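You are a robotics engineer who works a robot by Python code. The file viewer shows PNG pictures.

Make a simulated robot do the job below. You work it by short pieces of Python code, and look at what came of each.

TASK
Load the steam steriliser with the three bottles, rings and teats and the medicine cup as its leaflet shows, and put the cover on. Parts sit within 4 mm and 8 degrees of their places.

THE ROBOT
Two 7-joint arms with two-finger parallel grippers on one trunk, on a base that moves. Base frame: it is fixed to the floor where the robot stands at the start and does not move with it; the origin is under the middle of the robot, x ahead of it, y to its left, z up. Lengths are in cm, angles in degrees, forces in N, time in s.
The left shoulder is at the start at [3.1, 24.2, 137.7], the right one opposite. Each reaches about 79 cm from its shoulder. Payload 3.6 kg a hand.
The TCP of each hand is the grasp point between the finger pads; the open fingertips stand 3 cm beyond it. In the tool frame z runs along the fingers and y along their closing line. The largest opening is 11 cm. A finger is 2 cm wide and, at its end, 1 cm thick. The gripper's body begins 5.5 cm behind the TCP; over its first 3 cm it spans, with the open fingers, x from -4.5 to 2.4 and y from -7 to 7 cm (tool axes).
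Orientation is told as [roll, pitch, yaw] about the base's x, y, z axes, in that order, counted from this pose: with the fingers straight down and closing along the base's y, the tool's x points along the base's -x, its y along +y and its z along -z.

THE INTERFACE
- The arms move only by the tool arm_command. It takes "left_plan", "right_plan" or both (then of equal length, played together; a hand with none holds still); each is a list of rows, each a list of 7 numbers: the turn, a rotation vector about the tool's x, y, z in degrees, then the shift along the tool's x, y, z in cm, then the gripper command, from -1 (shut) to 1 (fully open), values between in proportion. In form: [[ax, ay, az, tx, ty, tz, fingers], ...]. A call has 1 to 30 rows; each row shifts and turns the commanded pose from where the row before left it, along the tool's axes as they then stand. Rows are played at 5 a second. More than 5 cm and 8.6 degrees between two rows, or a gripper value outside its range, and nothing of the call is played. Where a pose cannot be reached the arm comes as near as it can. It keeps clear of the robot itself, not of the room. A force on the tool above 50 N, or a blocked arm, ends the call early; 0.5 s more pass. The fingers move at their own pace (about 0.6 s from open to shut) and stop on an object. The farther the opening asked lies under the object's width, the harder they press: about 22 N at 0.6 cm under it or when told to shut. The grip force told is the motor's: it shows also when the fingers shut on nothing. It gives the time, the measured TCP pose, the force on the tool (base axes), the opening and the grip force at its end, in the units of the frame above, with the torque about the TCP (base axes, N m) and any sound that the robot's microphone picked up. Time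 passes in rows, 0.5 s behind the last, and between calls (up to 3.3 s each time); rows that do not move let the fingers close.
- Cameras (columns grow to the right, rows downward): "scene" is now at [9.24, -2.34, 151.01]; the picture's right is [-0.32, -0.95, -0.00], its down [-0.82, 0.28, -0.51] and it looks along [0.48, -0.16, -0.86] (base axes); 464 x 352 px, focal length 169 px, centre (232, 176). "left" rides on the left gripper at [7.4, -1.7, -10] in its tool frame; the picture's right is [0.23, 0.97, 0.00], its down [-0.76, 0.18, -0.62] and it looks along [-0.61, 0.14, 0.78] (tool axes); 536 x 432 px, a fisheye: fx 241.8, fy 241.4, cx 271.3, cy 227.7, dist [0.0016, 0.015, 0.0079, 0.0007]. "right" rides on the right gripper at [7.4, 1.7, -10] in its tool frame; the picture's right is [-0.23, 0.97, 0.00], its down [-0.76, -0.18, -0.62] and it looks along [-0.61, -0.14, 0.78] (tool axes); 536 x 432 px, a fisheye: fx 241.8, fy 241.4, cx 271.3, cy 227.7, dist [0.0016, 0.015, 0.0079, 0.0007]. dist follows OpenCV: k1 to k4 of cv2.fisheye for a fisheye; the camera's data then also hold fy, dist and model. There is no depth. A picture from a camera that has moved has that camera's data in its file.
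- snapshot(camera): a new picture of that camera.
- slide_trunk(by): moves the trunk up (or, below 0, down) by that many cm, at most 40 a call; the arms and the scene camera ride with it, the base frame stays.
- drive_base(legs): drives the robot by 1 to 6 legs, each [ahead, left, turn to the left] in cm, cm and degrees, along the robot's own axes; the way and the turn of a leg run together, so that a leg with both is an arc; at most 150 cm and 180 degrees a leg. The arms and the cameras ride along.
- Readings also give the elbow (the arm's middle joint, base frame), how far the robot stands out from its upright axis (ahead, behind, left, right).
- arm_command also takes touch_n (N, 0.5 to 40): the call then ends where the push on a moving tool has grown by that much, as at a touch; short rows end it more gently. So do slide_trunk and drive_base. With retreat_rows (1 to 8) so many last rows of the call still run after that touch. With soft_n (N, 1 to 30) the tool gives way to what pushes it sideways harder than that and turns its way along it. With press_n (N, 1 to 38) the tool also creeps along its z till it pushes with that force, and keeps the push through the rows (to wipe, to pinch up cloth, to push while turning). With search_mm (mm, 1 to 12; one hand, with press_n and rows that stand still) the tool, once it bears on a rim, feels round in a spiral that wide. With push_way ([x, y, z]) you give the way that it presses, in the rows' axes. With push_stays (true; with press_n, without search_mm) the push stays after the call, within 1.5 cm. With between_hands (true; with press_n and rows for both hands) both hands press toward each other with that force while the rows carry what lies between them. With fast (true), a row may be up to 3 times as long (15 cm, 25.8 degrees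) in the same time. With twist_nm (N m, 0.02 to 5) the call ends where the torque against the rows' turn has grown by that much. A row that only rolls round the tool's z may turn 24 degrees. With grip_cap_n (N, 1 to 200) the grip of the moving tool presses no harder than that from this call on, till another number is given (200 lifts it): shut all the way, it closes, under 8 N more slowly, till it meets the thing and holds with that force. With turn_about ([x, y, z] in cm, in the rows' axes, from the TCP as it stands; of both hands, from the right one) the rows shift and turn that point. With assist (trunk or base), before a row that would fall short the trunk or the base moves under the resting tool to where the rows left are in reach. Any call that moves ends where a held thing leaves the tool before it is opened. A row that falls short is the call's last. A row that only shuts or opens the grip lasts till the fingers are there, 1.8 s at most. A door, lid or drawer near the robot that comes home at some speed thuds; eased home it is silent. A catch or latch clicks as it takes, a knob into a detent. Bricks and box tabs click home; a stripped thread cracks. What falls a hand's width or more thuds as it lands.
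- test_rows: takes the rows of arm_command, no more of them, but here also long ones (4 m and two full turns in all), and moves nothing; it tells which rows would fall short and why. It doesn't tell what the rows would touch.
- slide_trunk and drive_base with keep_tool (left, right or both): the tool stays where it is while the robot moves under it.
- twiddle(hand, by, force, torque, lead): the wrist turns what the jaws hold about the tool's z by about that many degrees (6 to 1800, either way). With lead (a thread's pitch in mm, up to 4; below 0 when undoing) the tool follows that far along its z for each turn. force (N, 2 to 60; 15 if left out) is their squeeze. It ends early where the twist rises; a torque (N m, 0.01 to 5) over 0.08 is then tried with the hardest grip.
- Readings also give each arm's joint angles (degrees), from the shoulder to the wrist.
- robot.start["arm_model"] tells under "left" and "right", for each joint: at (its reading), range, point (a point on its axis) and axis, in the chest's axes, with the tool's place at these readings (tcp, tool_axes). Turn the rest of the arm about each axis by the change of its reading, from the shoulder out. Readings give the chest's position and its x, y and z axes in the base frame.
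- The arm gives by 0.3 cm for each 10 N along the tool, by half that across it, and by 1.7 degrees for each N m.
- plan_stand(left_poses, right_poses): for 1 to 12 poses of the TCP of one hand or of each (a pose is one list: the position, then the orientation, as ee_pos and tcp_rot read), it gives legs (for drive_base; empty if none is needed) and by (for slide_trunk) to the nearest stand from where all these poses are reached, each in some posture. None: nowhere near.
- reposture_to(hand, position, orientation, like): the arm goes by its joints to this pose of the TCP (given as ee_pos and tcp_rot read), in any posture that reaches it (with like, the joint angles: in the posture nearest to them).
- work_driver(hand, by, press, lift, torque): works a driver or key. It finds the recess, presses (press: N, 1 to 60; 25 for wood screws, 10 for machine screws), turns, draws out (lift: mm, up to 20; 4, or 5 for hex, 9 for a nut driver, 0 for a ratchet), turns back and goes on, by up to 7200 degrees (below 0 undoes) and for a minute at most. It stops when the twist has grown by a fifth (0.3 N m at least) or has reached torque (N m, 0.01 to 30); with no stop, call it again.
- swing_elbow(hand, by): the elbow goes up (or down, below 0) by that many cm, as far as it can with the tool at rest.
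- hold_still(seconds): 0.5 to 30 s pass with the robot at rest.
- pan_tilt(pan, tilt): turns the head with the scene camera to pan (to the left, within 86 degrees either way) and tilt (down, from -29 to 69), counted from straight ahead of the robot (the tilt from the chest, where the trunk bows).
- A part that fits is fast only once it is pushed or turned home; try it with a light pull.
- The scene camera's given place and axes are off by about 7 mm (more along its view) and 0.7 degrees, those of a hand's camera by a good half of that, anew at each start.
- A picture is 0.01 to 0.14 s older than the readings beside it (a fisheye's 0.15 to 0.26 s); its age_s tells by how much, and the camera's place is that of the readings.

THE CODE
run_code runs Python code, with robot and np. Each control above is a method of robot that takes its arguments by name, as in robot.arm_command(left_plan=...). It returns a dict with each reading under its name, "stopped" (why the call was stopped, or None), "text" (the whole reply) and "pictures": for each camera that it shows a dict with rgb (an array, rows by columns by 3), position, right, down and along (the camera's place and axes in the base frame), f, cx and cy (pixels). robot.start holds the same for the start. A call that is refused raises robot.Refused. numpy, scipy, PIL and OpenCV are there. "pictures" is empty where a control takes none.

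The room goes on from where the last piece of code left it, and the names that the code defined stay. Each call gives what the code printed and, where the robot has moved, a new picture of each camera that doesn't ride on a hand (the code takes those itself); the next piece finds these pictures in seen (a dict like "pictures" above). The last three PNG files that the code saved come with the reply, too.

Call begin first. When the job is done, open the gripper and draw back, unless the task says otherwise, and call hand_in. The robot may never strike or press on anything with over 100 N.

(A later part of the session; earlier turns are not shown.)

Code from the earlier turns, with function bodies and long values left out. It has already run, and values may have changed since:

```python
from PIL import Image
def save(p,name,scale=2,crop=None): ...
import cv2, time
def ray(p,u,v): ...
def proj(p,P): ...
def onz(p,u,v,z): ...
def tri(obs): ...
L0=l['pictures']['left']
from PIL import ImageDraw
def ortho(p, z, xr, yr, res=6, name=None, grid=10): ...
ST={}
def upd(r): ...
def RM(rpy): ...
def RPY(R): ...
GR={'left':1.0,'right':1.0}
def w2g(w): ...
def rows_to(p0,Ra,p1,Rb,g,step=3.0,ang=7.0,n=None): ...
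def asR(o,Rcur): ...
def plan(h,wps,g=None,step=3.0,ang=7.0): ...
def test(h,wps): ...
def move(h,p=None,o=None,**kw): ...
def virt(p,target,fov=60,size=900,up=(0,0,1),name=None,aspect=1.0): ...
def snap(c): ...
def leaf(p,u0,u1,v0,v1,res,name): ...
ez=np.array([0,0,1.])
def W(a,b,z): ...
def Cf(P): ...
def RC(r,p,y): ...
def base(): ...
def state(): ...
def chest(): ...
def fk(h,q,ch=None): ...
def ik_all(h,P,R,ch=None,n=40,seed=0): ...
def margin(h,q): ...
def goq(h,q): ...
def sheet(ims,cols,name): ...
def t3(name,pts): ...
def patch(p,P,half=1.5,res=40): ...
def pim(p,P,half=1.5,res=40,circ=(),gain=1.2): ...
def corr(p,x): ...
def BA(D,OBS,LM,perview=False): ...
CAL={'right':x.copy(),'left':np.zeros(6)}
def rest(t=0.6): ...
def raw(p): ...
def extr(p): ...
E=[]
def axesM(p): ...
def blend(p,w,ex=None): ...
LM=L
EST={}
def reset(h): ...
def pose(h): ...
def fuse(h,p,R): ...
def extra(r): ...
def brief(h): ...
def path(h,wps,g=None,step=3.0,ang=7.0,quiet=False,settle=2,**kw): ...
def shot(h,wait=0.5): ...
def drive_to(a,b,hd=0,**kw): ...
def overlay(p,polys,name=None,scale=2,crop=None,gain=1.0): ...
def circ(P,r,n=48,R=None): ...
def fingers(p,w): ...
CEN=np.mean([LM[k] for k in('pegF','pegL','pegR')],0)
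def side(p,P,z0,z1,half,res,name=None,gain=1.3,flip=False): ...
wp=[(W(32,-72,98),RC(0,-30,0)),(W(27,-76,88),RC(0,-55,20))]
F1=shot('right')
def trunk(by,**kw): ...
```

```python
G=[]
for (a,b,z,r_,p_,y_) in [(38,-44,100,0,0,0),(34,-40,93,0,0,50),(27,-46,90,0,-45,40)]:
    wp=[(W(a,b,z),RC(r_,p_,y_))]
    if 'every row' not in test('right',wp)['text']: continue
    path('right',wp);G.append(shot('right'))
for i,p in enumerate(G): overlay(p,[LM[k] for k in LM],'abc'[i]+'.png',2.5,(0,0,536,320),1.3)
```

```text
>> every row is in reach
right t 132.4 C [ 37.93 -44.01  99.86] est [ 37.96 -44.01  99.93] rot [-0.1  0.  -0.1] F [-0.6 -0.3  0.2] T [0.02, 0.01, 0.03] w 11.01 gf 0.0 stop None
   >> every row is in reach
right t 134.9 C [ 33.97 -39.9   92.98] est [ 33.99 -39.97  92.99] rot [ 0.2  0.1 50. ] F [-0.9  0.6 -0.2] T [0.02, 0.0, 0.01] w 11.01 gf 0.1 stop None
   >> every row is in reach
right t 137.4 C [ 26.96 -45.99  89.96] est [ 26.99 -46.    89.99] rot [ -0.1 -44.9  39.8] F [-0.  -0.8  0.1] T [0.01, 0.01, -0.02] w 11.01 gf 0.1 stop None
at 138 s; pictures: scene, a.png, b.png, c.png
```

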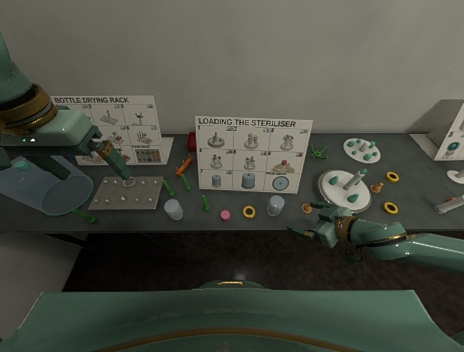

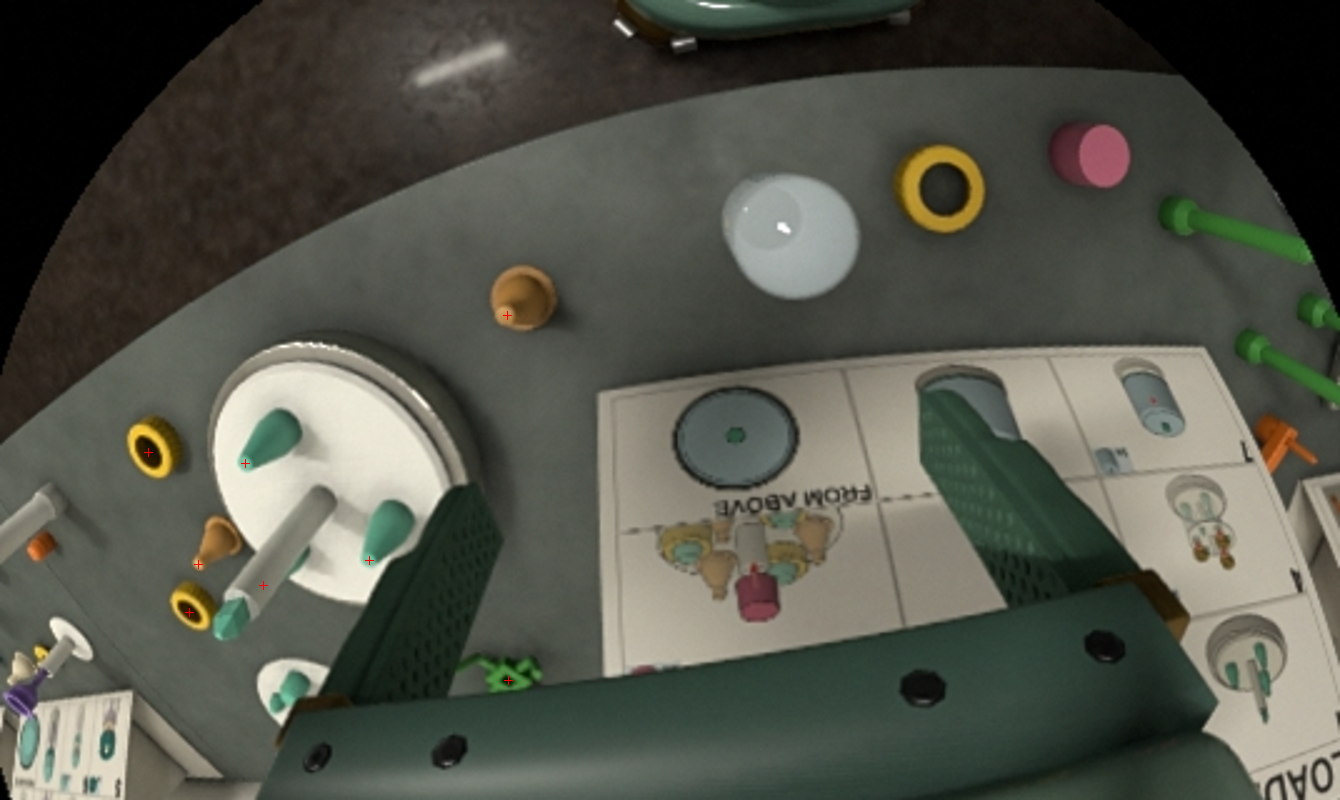

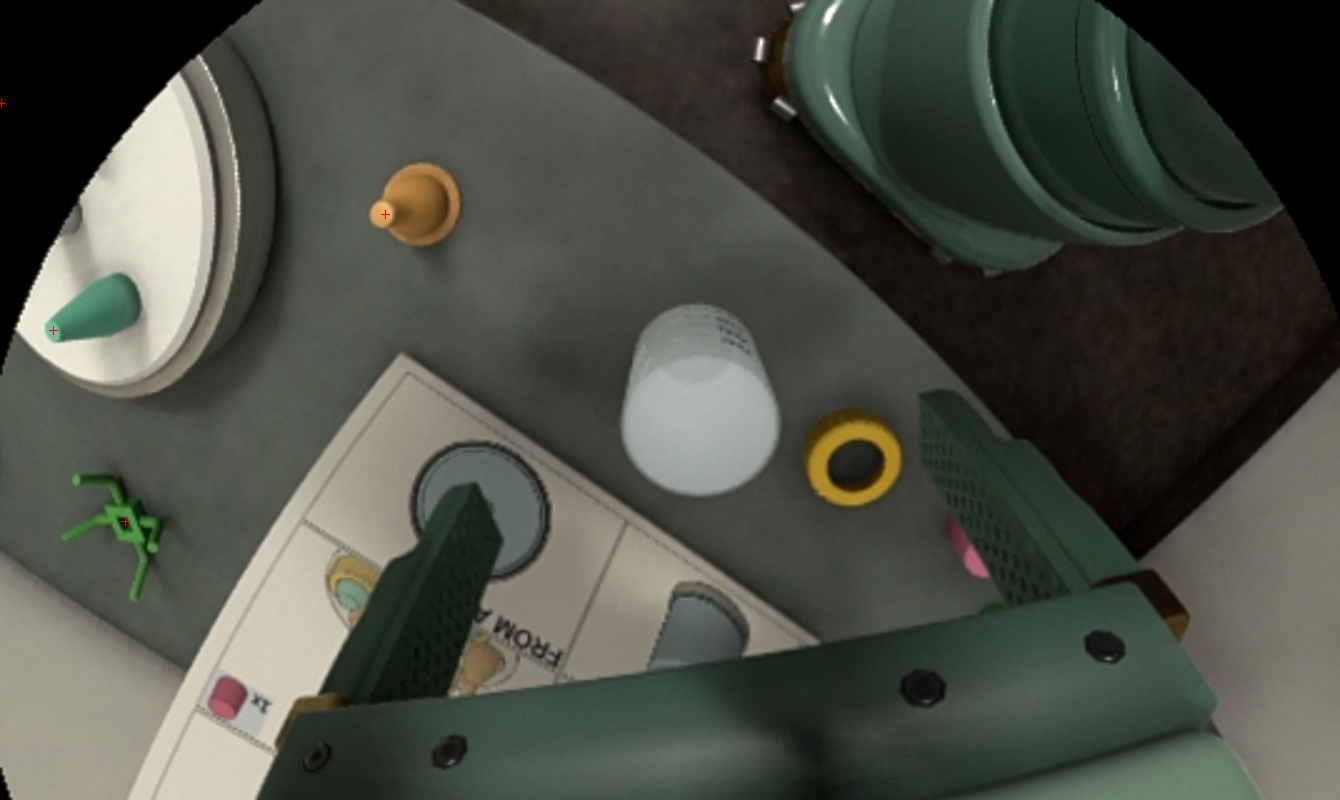

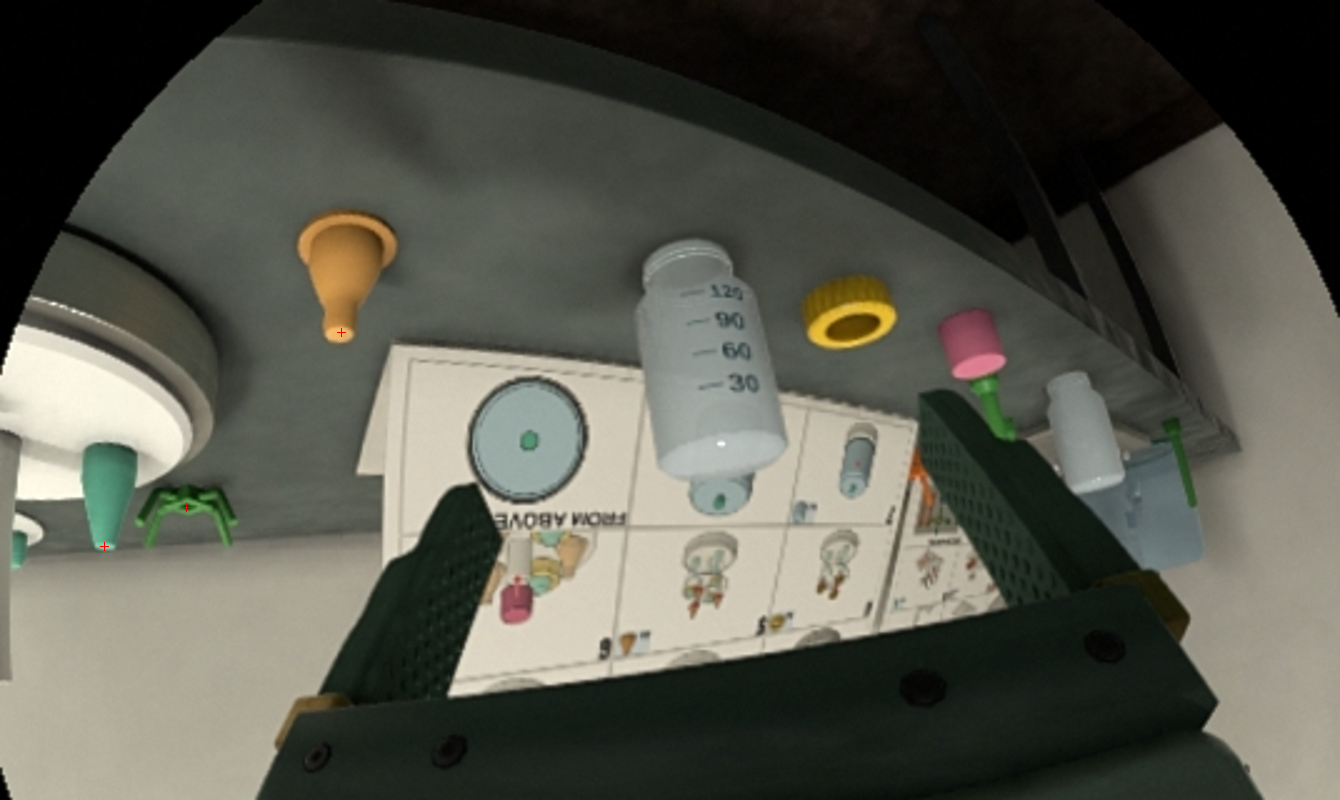

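```python
def T(obs,s=2.5,off=(0,0)):
    P,e=tri([(p,(u+.5)/s-.5+off[0],(v+.5)/s-.5+off[1]) for p,u,v in obs]);print(Cf(P),e);return P
B2p=T([(G[0],797,236),(G[1],701,423),(G[2],723,453)])
sheet([pim(p,B2p,4,55,(2.5,),1.2) for p in G]+[side(G[2],B2p,75,87,4,36)],3,'a.png')
RC3=T([(G[0],943,189),(G[1],853,461),(G[2],851,325)])
CUP=T([(G[0],1102,156),(G[2],978,364)])
B1p=T([(G[2],1102,482)]+[(corr(raw(E[2]),CAL['right']),0,0)][:0]+[(L0,432*1.25,181*1.25)])
sheet([pim(p,RC3,4,55,(1.5,2.35),1.2) for p in G]+[pim(p,CUP,4,55,(1.5,),1.2) for p in G[::2]]+[side(G[2],CUP,75,83,4,55)],3,'b.png')
```

```text
[ 34.73 -39.02  85.06] [0.07, 0.06, 0.02]
[ 34.24 -29.6   77.56] [0.09, 0.13, 0.04]
[ 32.56 -20.13  78.82] [0.02, 0.02]
[33.32 -1.74 85.45] [0.47, 0.47]
at 138 s; pictures: a.png, b.png
```

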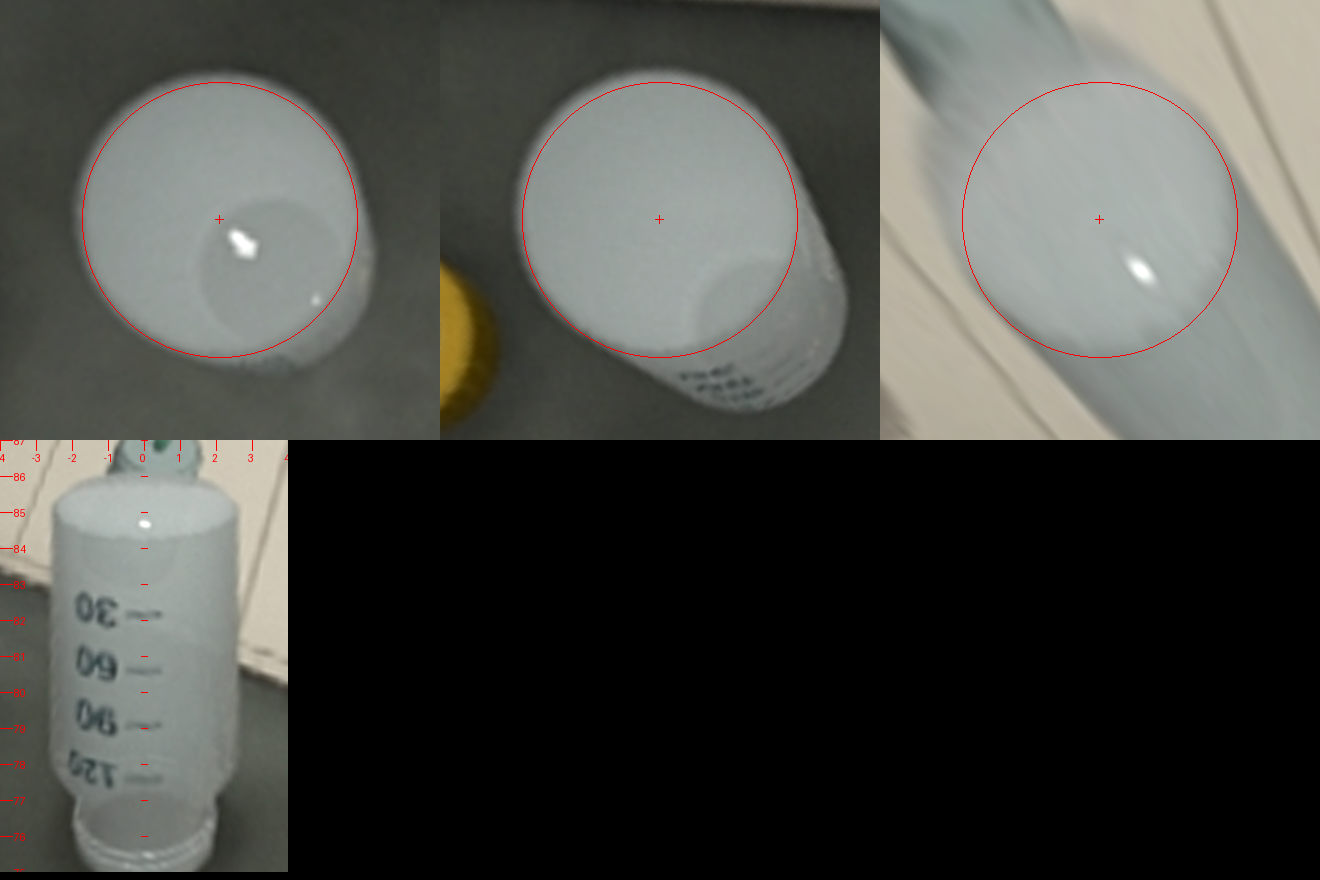

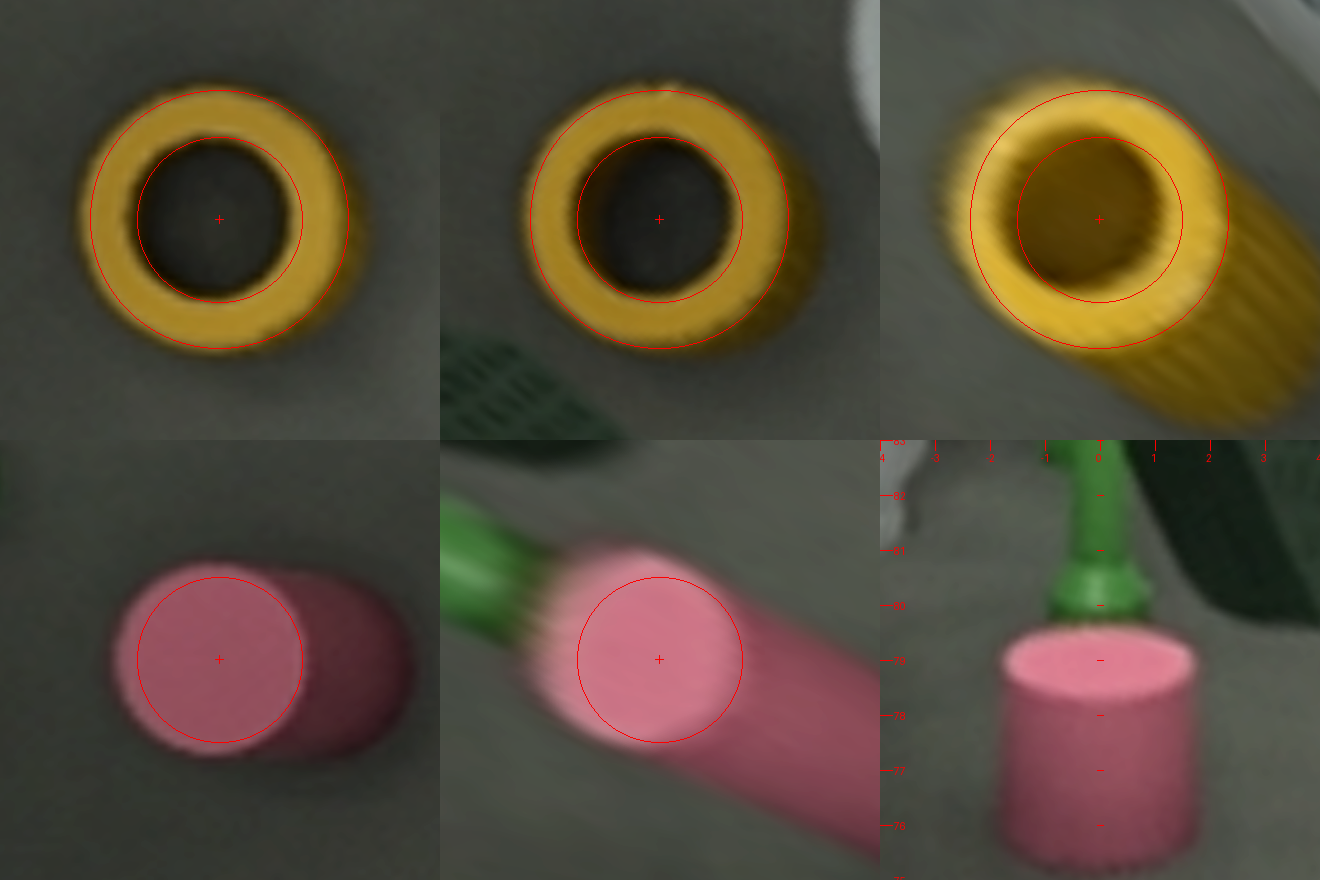

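```python
def up(h,z,**kw):
    p,_=pose(h);p[2]=z;return move(h,p,None,**kw)
def grip(h,w,cap=None,n=1):
    GR[h]=w2g(w);kw={} if cap is None else dict(grip_cap_n=cap)
    r=upd(robot.arm_command(**{h+'_plan':[[0,0,0,0,0,0,GR[h]]]*n},**kw));extra(r);brief(h);return r
def view(h,name='a.png',polys=(),scale=2.5,gain=1.3,crop=(0,0,536,330)):
    p=shot(h);overlay(p,list(polys),name,scale,crop,gain);return p
ZT=76.05
bt=W(34.8,-39.0,85.1)
path('right',[(W(29,-44,95),RC(0,-20,20)),(W(34.8,-39.0,92),RC(0,0,0))],g=w2g(7.6))
up('right',84.6,touch_n=5,step=1)
p=view('right','a.png',[circ(bt,2.6),circ(bt-9.05*ez,1.9)])
```

```text
right t 140.5 C [ 34.86 -39.03  91.99] est [ 34.81 -39.01  92.  ] rot [ 0.2 -0.2  0. ] F [0.2 1.  0.7] T [-0.02, -0.02, -0.01] w 7.6 gf 0.0 stop None
right t 144.0 C [ 34.82 -39.04  84.54] est [ 34.81 -39.01  84.59] rot [ 0.2 -0.2  0.1] F [-0.5 -0.8  0.1] T [-0.02, -0.02, -0.01] w 7.6 gf 0.1 stop None
at 145 s; pictures: scene, a.png
```

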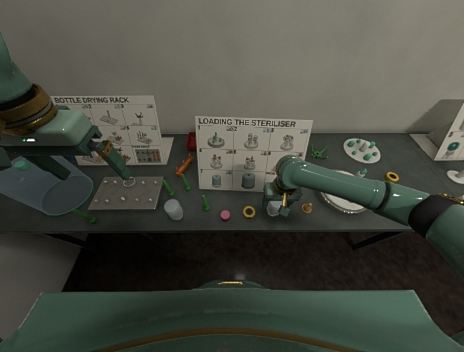

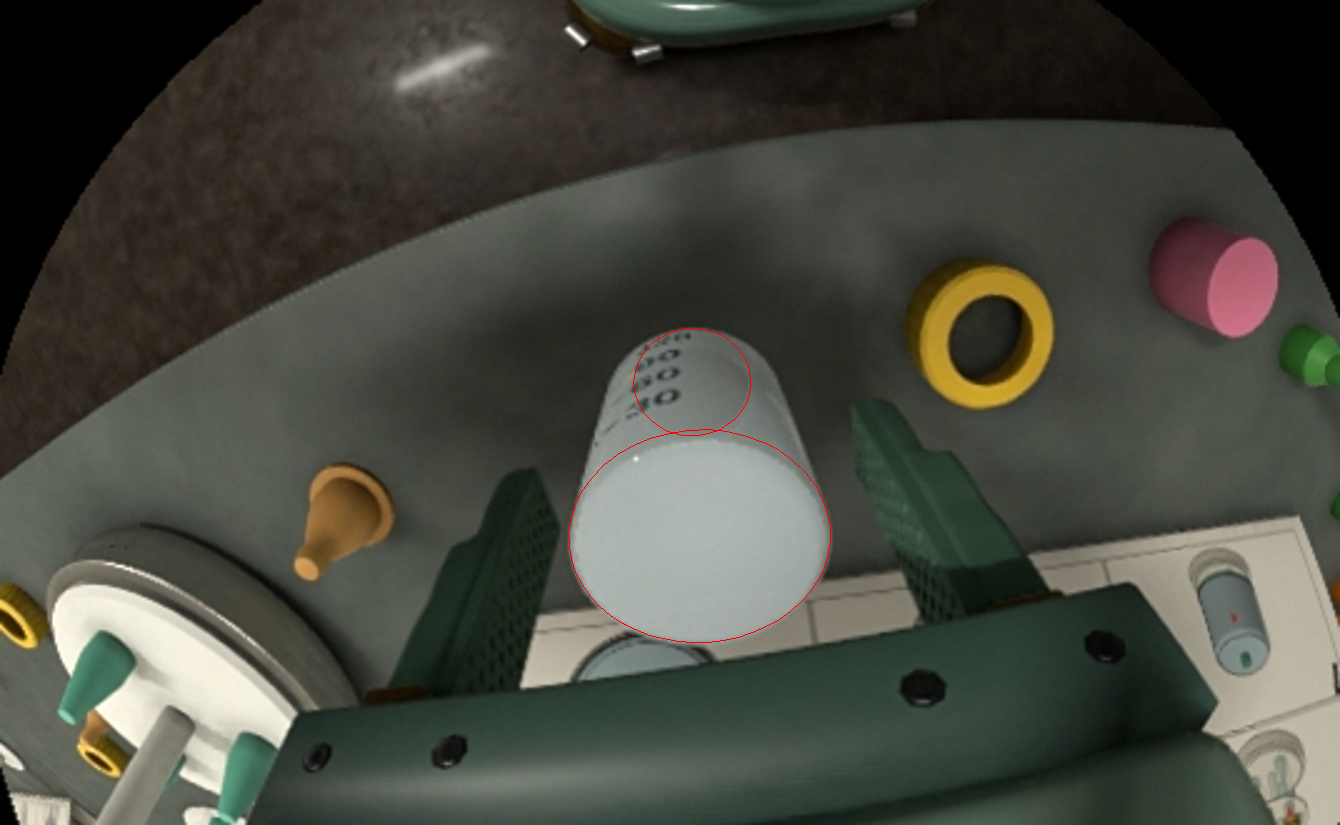

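```python
grip('right',0,cap=12)
up('right',88,step=1.5);up('right',104)
def inhand(p,dz,r): return circ(p['tcp']+p['R']@np.array([0,0,dz]),r,R=p['R'])
p=shot('right');overlay(p,[inhand(p,-.5,2.6),inhand(p,8.55,1.9)],'a.png',2.5,(0,0,536,330),1.3)
test('right',[(W(45.73,-74.2,104),RC(0,0,-45)),(W(45.73,-74.2,88.5),None)])
```

```text
right t 146.1 C [ 34.76 -39.01  84.69] est [ 34.81 -39.01  84.59] rot [ 0.1 -0.1  0. ] F [-0.7 -0.1  0.9] T [-0.04, 0.05, -0.01] w 5.04 gf 10.6 stop None
right t 147.4 C [ 34.92 -39.11  88.05] est [ 34.84 -39.03  88.01] rot [ 0.2 -0.2  0.1] F [-0.   0.2  0.4] T [0.01, 0.0, 0.0] w 5.04 gf 10.5 stop None
right t 149.1 C [ 34.85 -38.93 104.1 ] est [ 34.84 -39.01 104.02] rot [ 0.2 -0.1  0.1] F [-0.2 -0.3 -0.7] T [-0.01, 0.0, -0.01] w 5.04 gf 9.9 stop None
   >> every row is in reach
at 150 s; pictures: scene, a.png
```

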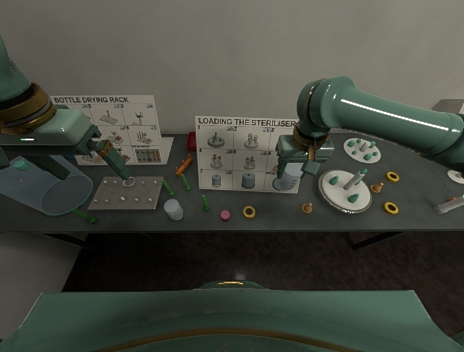

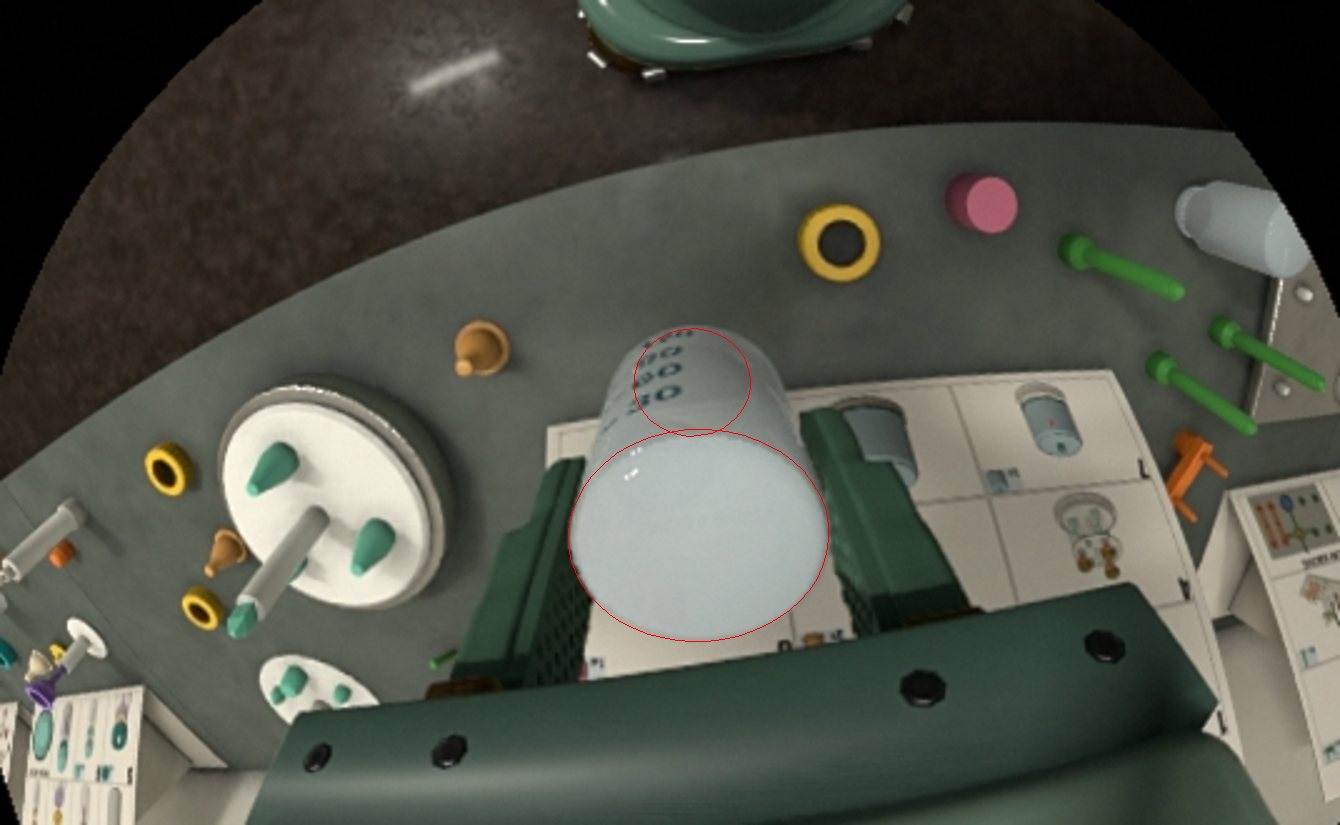

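```python
def at(P,z): return np.array([P[0],P[1],z],float)
path('right',[(at(LM['pegR'],104),RC(0,0,-50)),(at(LM['pegR'],94.3),None)])
p=shot('right');overlay(p,[inhand(p,-.5,2.6),inhand(p,8.55,1.9),LM['pegR'],LM['pegF'],LM['pegL']]+[circ(at(LM[k],80.3),1.35) for k in('pegR','pegF','pegL')],'a.png',2.5,(0,0,536,330),1.3)
```

```text
right t 153.8 C [ 45.69 -74.2   94.14] est [ 45.72 -74.2   94.27] rot [ -0.1  -0.2 -50. ] F [ 0.5  0.7 -0.4] T [0.02, -0.01, 0.01] w 5.04 gf 10.9 stop None
at 154 s; pictures: scene, a.png
```

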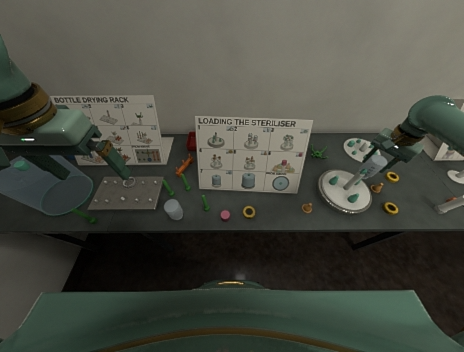

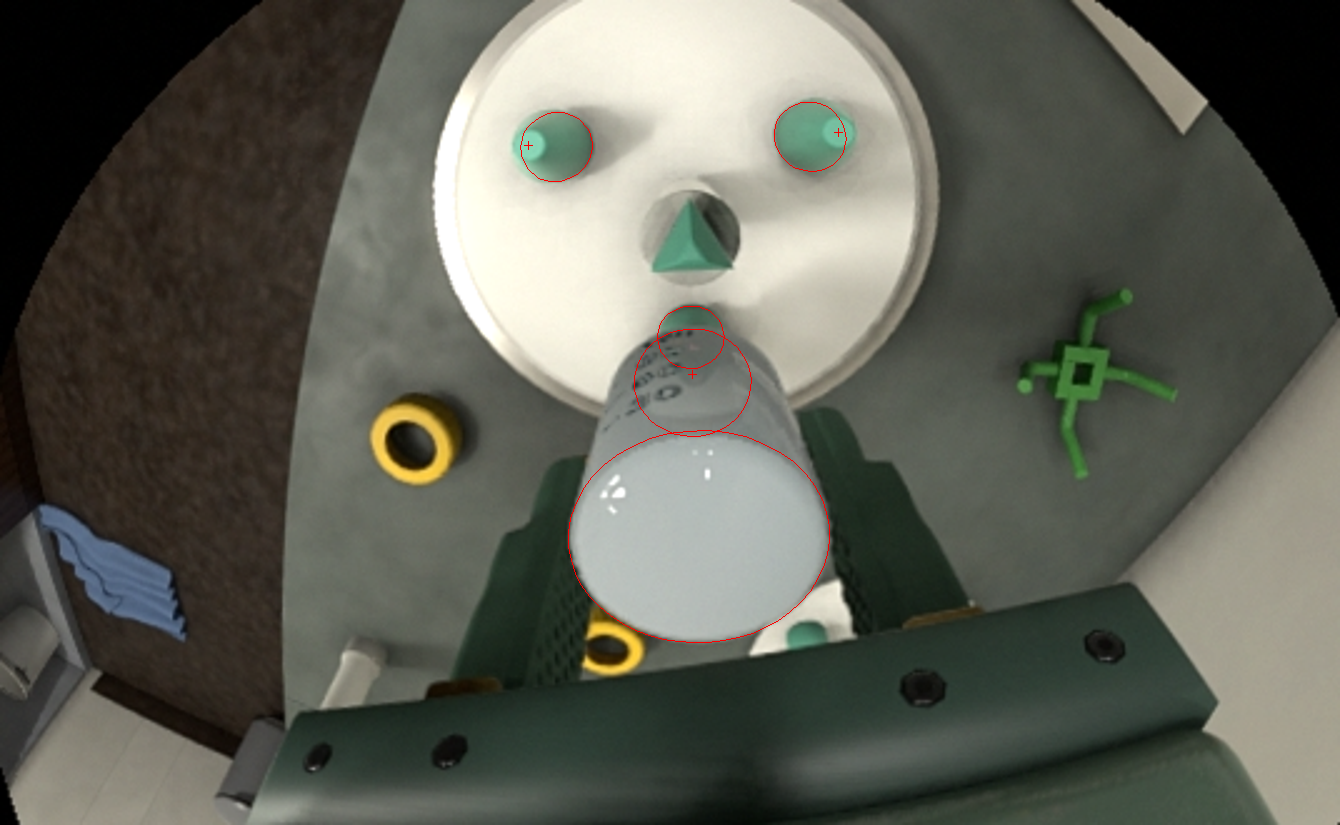

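```python
KEYV=[p]
up('right',90,touch_n=4,step=0.8,settle=0)
if not ST['stopped']: up('right',88.3,touch_n=4,step=0.2)
rest(.5);brief('right')
p=shot('right');overlay(p,[inhand(p,-.5,2.6),LM['pegR'],LM['pegF'],LM['pegL']]+[circ(at(LM[k],80.3),1.35) for k in('pegR','pegF','pegL')],'a.png',2.5,(0,0,536,330),1.3);KEYV.append(p)
```

```text
right t 156.4 C [ 45.68 -74.27  90.02] est [ 45.71 -74.21  90.  ] rot [ -0.1  -0.2 -50. ] F [ 0.5  0.  -0.8] T [-0.01, 0.0, -0.01] w 5.04 gf 10.9 stop None
   >> stopped in row 9 (right hand): the force on the tool changed by as much as was asked; the commanded pose now lies on the row's line, as far along as the tool got
right t 158.7 C [ 45.88 -74.13  88.87] est [ 45.88 -74.13  88.87] rot [ -0.2  -0.3 -50. ] F [-0.3 -0.2  2.1] T [-0.02, 0.03, -0.02] w 5.04 gf 10.9 stop stopped in row 9 (right hand): the force on the tool changed by as much as was asked; the commanded pose now lies on the row's line, as far along as the tool got
right t 159.2 C [ 45.83 -74.13  88.87] est [ 45.88 -74.13  88.87] rot [ -0.1  -0.3 -50. ] F [-0.2 -1.2  1.1] T [0.01, 0.02, 0.01] w 5.04 gf 10.4 stop None
at 160 s; pictures: scene, a.png
```

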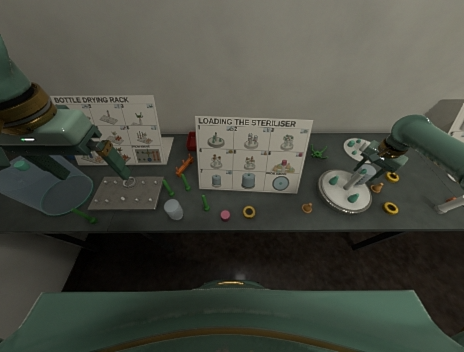

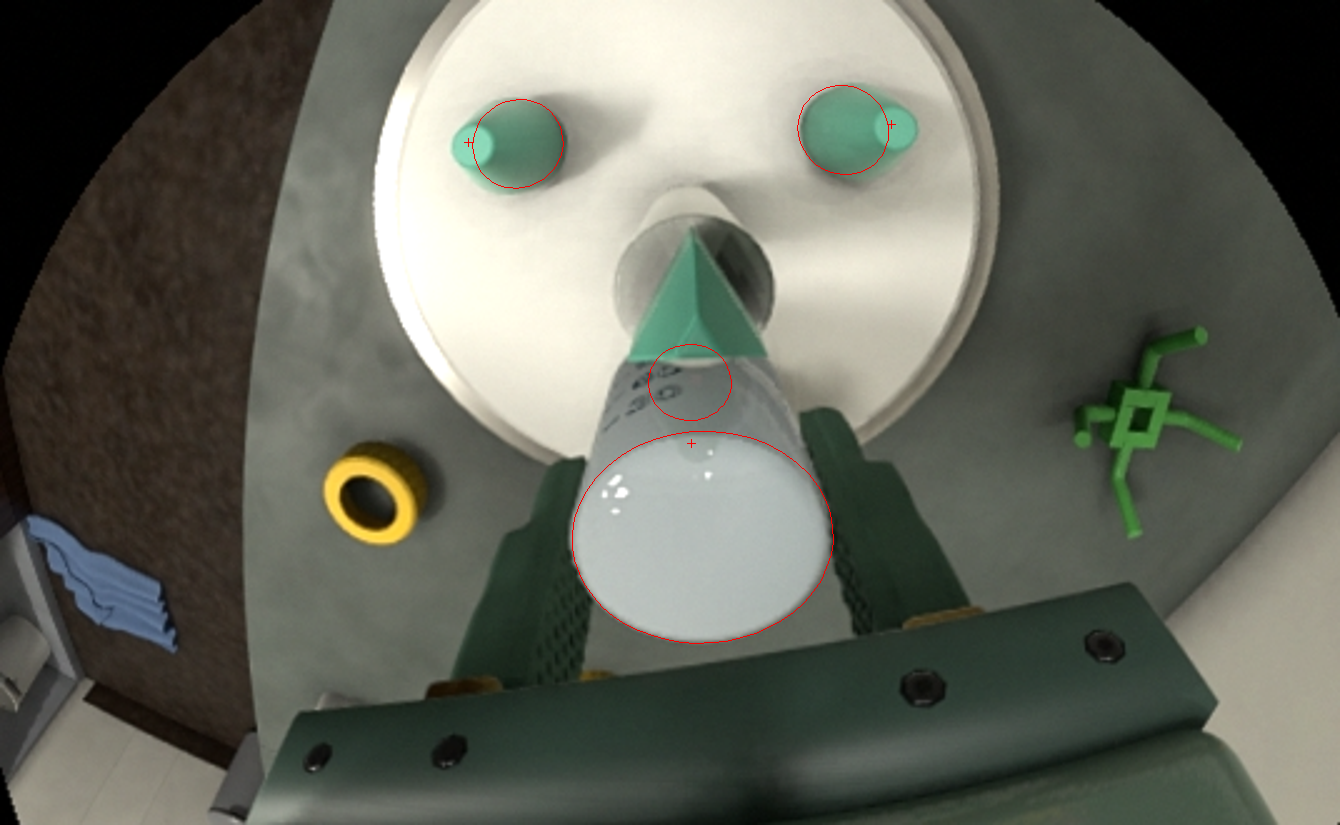

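```python
def up(h,z,**kw):
    p,R=pose(h);n=EST[h][2];q=p.copy();q[2]=z;r=move(h,q,None,**kw)
    if r['stopped'] and np.linalg.norm((pose(h)[0]-p)[:2])<0.3:
        EST[h]=[np.array([p[0],p[1],pose(h)[0][2]]),R,n]
    return r
grip('right',7.0)
up('right',94,step=1.5);up('right',102)
p=view('right','a.png',[circ(at(LM['pegR'],89.35),2.6),LM['pegF'],LM['pegL']])
sheet([pim(p,at(LM['pegR'],89.35),4,55,(2.6,))],1,'b.png')
path('right',[(W(33,-62,108),RC(0,0,-10)),(W(32,-48,108),RC(0,0,0))])
drive_to(-5,14)
state()
```

```text
right t 160.5 C [ 45.7  -74.16  88.8 ] est [ 45.88 -74.13  88.87] rot [ -0.1  -0.3 -50. ] F [-0.  -0.4 -0.7] T [-0.01, 0.0, 0.02] w 6.96 gf 0.0 stop None
right t 161.8 C [ 45.71 -74.26  93.84] est [ 45.79 -74.19  93.92] rot [ -0.1  -0.3 -50. ] F [ 0.1 -0.2 -0.6] T [0.02, 0.01, 0.03] w 6.96 gf 0.0 stop None
right t 163.0 C [ 45.96 -74.44 102.17] est [ 45.85 -74.27 102.06] rot [ -0.1  -0.2 -50. ] F [-0.5  0.9 -0.2] T [0.0, 0.0, -0.02] w 6.96 gf 0.0 stop None
right t 166.7 C [ 31.83 -47.78 107.96] est [ 31.96 -47.95 107.99] rot [0.1 0.  0. ] F [ 0.5 -1.1 -0.3] T [0.01, -0.03, 0.01] w 6.96 gf 0.1 stop None
base [-5.51 14.24  0.1 ] stop None out [42.6, 30.8, 57.8, 57.0]
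left C [ 26.55  40.7  115.92] rot [-0.1 -0.1 -0.3] elbow [ 13.74  66.28 129.92] q [112.2, 66.9, -87.1, 135.1, 149.6, -121.5, 110.9] w 11.04
right C [ 31.78 -10.94 108.04] rot [0.1 0.1 0.3] elbow [ 17.22 -35.85 121.79] q [80.4, 60.8, -69.5, 127.5, 132.5, -124.7, 108.9] w 6.96
base [-5.51 14.21  0.1 ] chest [ -2.08  14.33 125.74] trunk [-37.0, 39.3] out [42.6, 30.8, 57.9, 56.9]
at 170 s; pictures: scene, a.png, b.png
```

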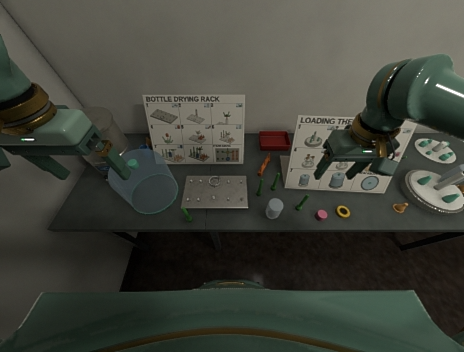

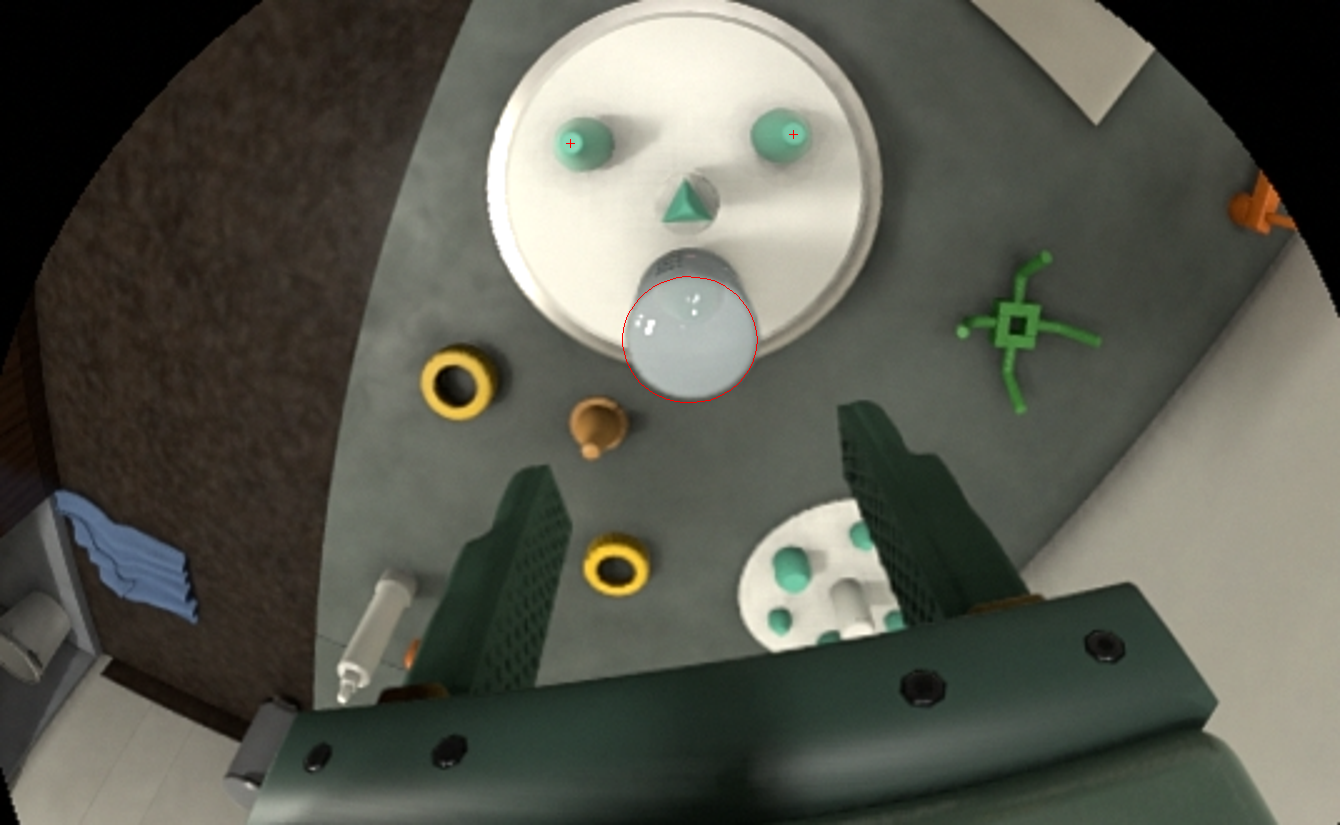

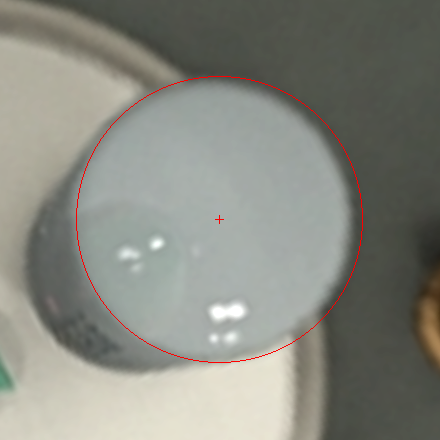

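```python
G=[]
for (a,b,z,r_,p_,y_) in [(39,-5,100,0,0,0),(33,-3,96,0,0,50)]:
    wp=[(W(a,b,z),RC(r_,p_,y_))]
    if 'every row' not in test('right',wp)['text']: continue
    path('right',wp,g=w2g(7.6));G.append(shot('right'))
for i,p in enumerate(G): overlay(p,[RC3,CUP],'abc'[i]+'.png',2.5,(0,0,536,320),1.3)
B1p=at(B1p,85.1)
sheet([pim(p,B1p,4,55,(2.6,),1.2) for p in G],3,'c.png');print(Cf(B1p))
```

```text
>> every row is in reach
right t 171.9 C [39.   -5.12 99.93] est [39.   -5.06 99.97] rot [-0.1 -0.1  0. ] F [0.2 0.1 0.6] T [0.0, -0.03, 0.01] w 7.63 gf 0.1 stop None
   >> every row is in reach
right t 174.4 C [33.08 -2.76 95.9 ] est [33.03 -2.92 95.97] rot [-0.1 -0.1 50.2] F [ 0.4  0.3 -0.7] T [-0.03, -0.04, -0.03] w 7.63 gf 0.0 stop None
[33.32 -1.74 85.1 ]
at 175 s; pictures: scene, a.png, b.png, c.png
```

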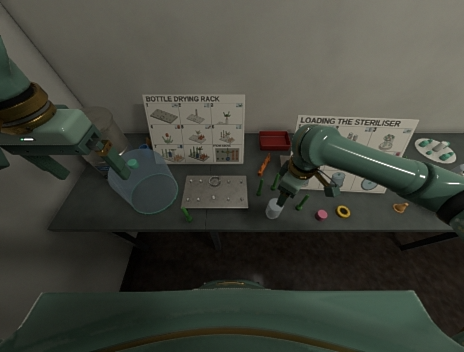

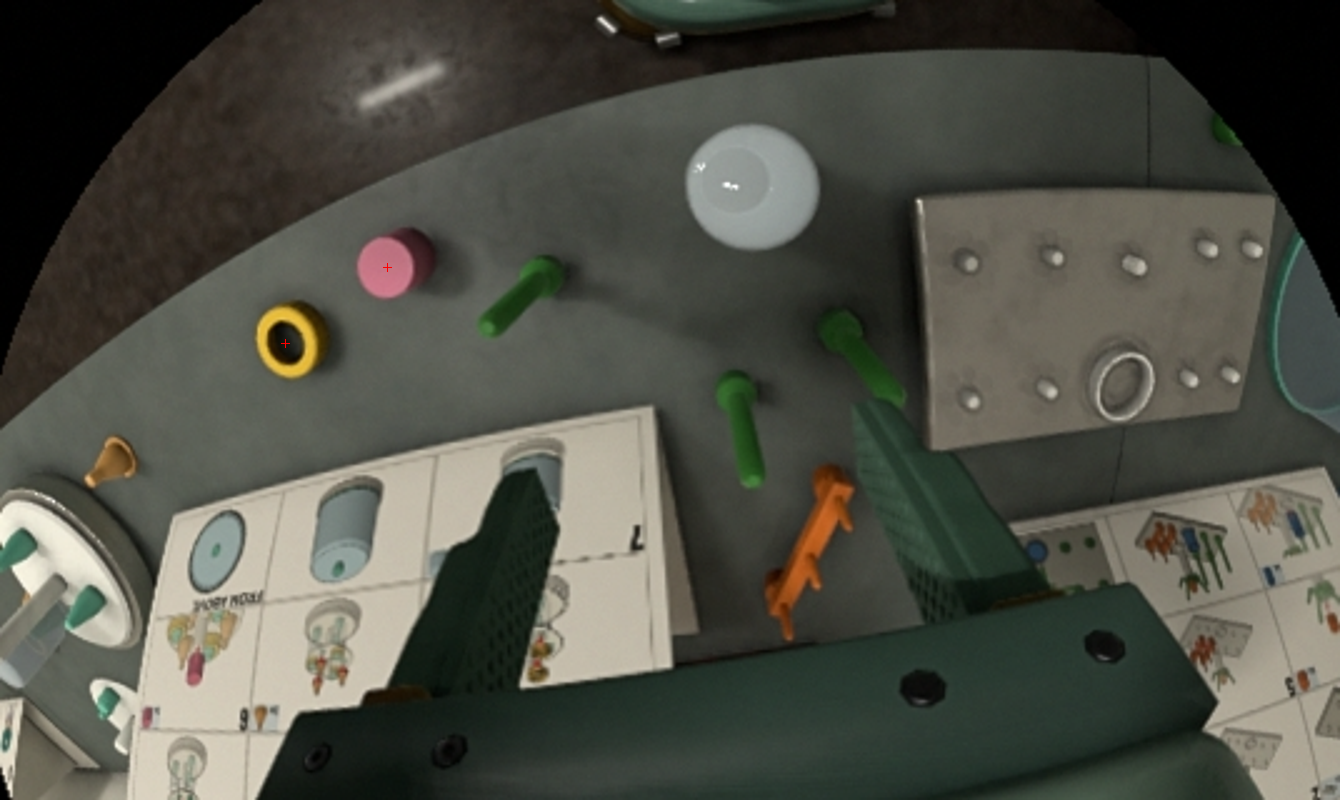

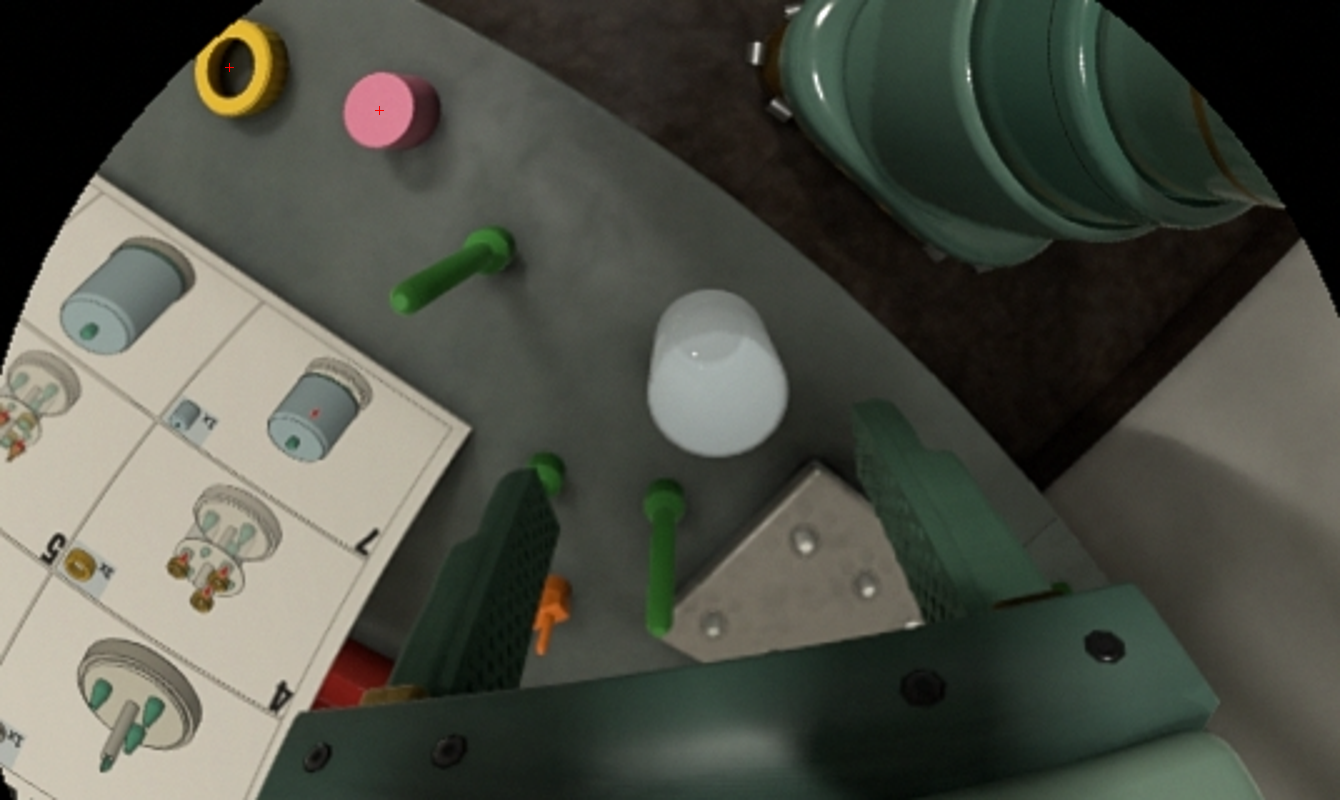

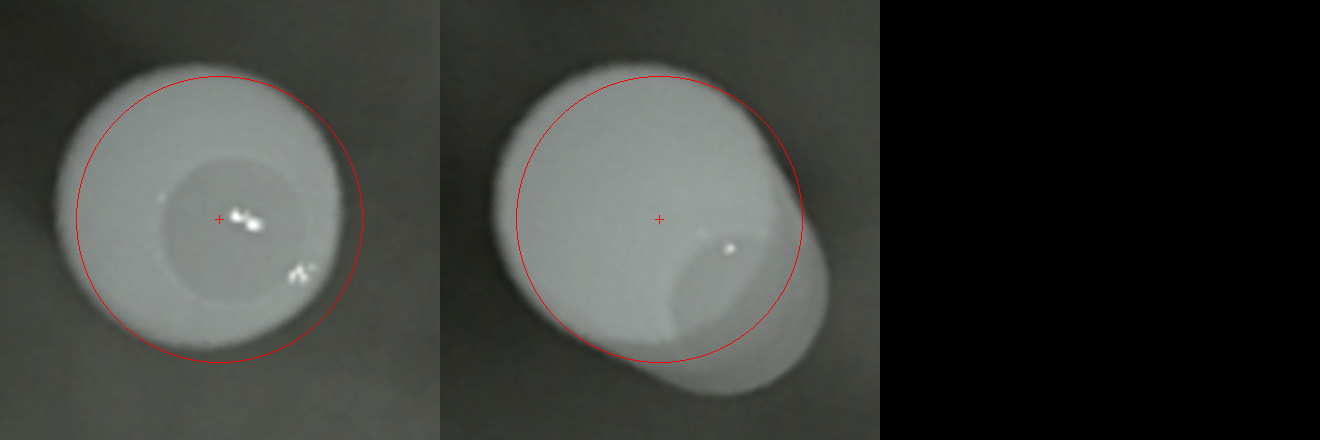

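```python
PIN1=T([(G[0],488,327),(G[1],400,300)]);PIN2=T([(G[0],896,398),(G[1],659,628)])
bt=W(33.57,-1.34,85.1)
path('right',[(at(bt,94),RC(0,0,0))])
assert max(PIN1[2],PIN2[2])<88
up('right',84.6,touch_n=5,step=1)
p=view('right','a.png',[circ(bt,2.6),circ(bt-9.05*ez,1.9)])
```

```text
[ 36.16 -12.61  87.2 ] [0.01, 0.01]
[42.88  2.87 87.08] [0.03, 0.03]
right t 177.2 C [33.65 -1.42 94.05] est [33.59 -1.36 94.01] rot [-0.1  0.1 -0.1] F [-0.   0.1  0.5] T [-0.01, -0.02, 0.01] w 7.63 gf 0.0 stop None
right t 181.6 C [33.64 -1.33 84.63] est [33.6  -1.35 84.61] rot [-0.1  0.1  0. ] F [-0.4  0.2 -0.3] T [0.01, -0.02, -0.01] w 7.63 gf 0.1 stop None
at 182 s; pictures: scene, a.png
```

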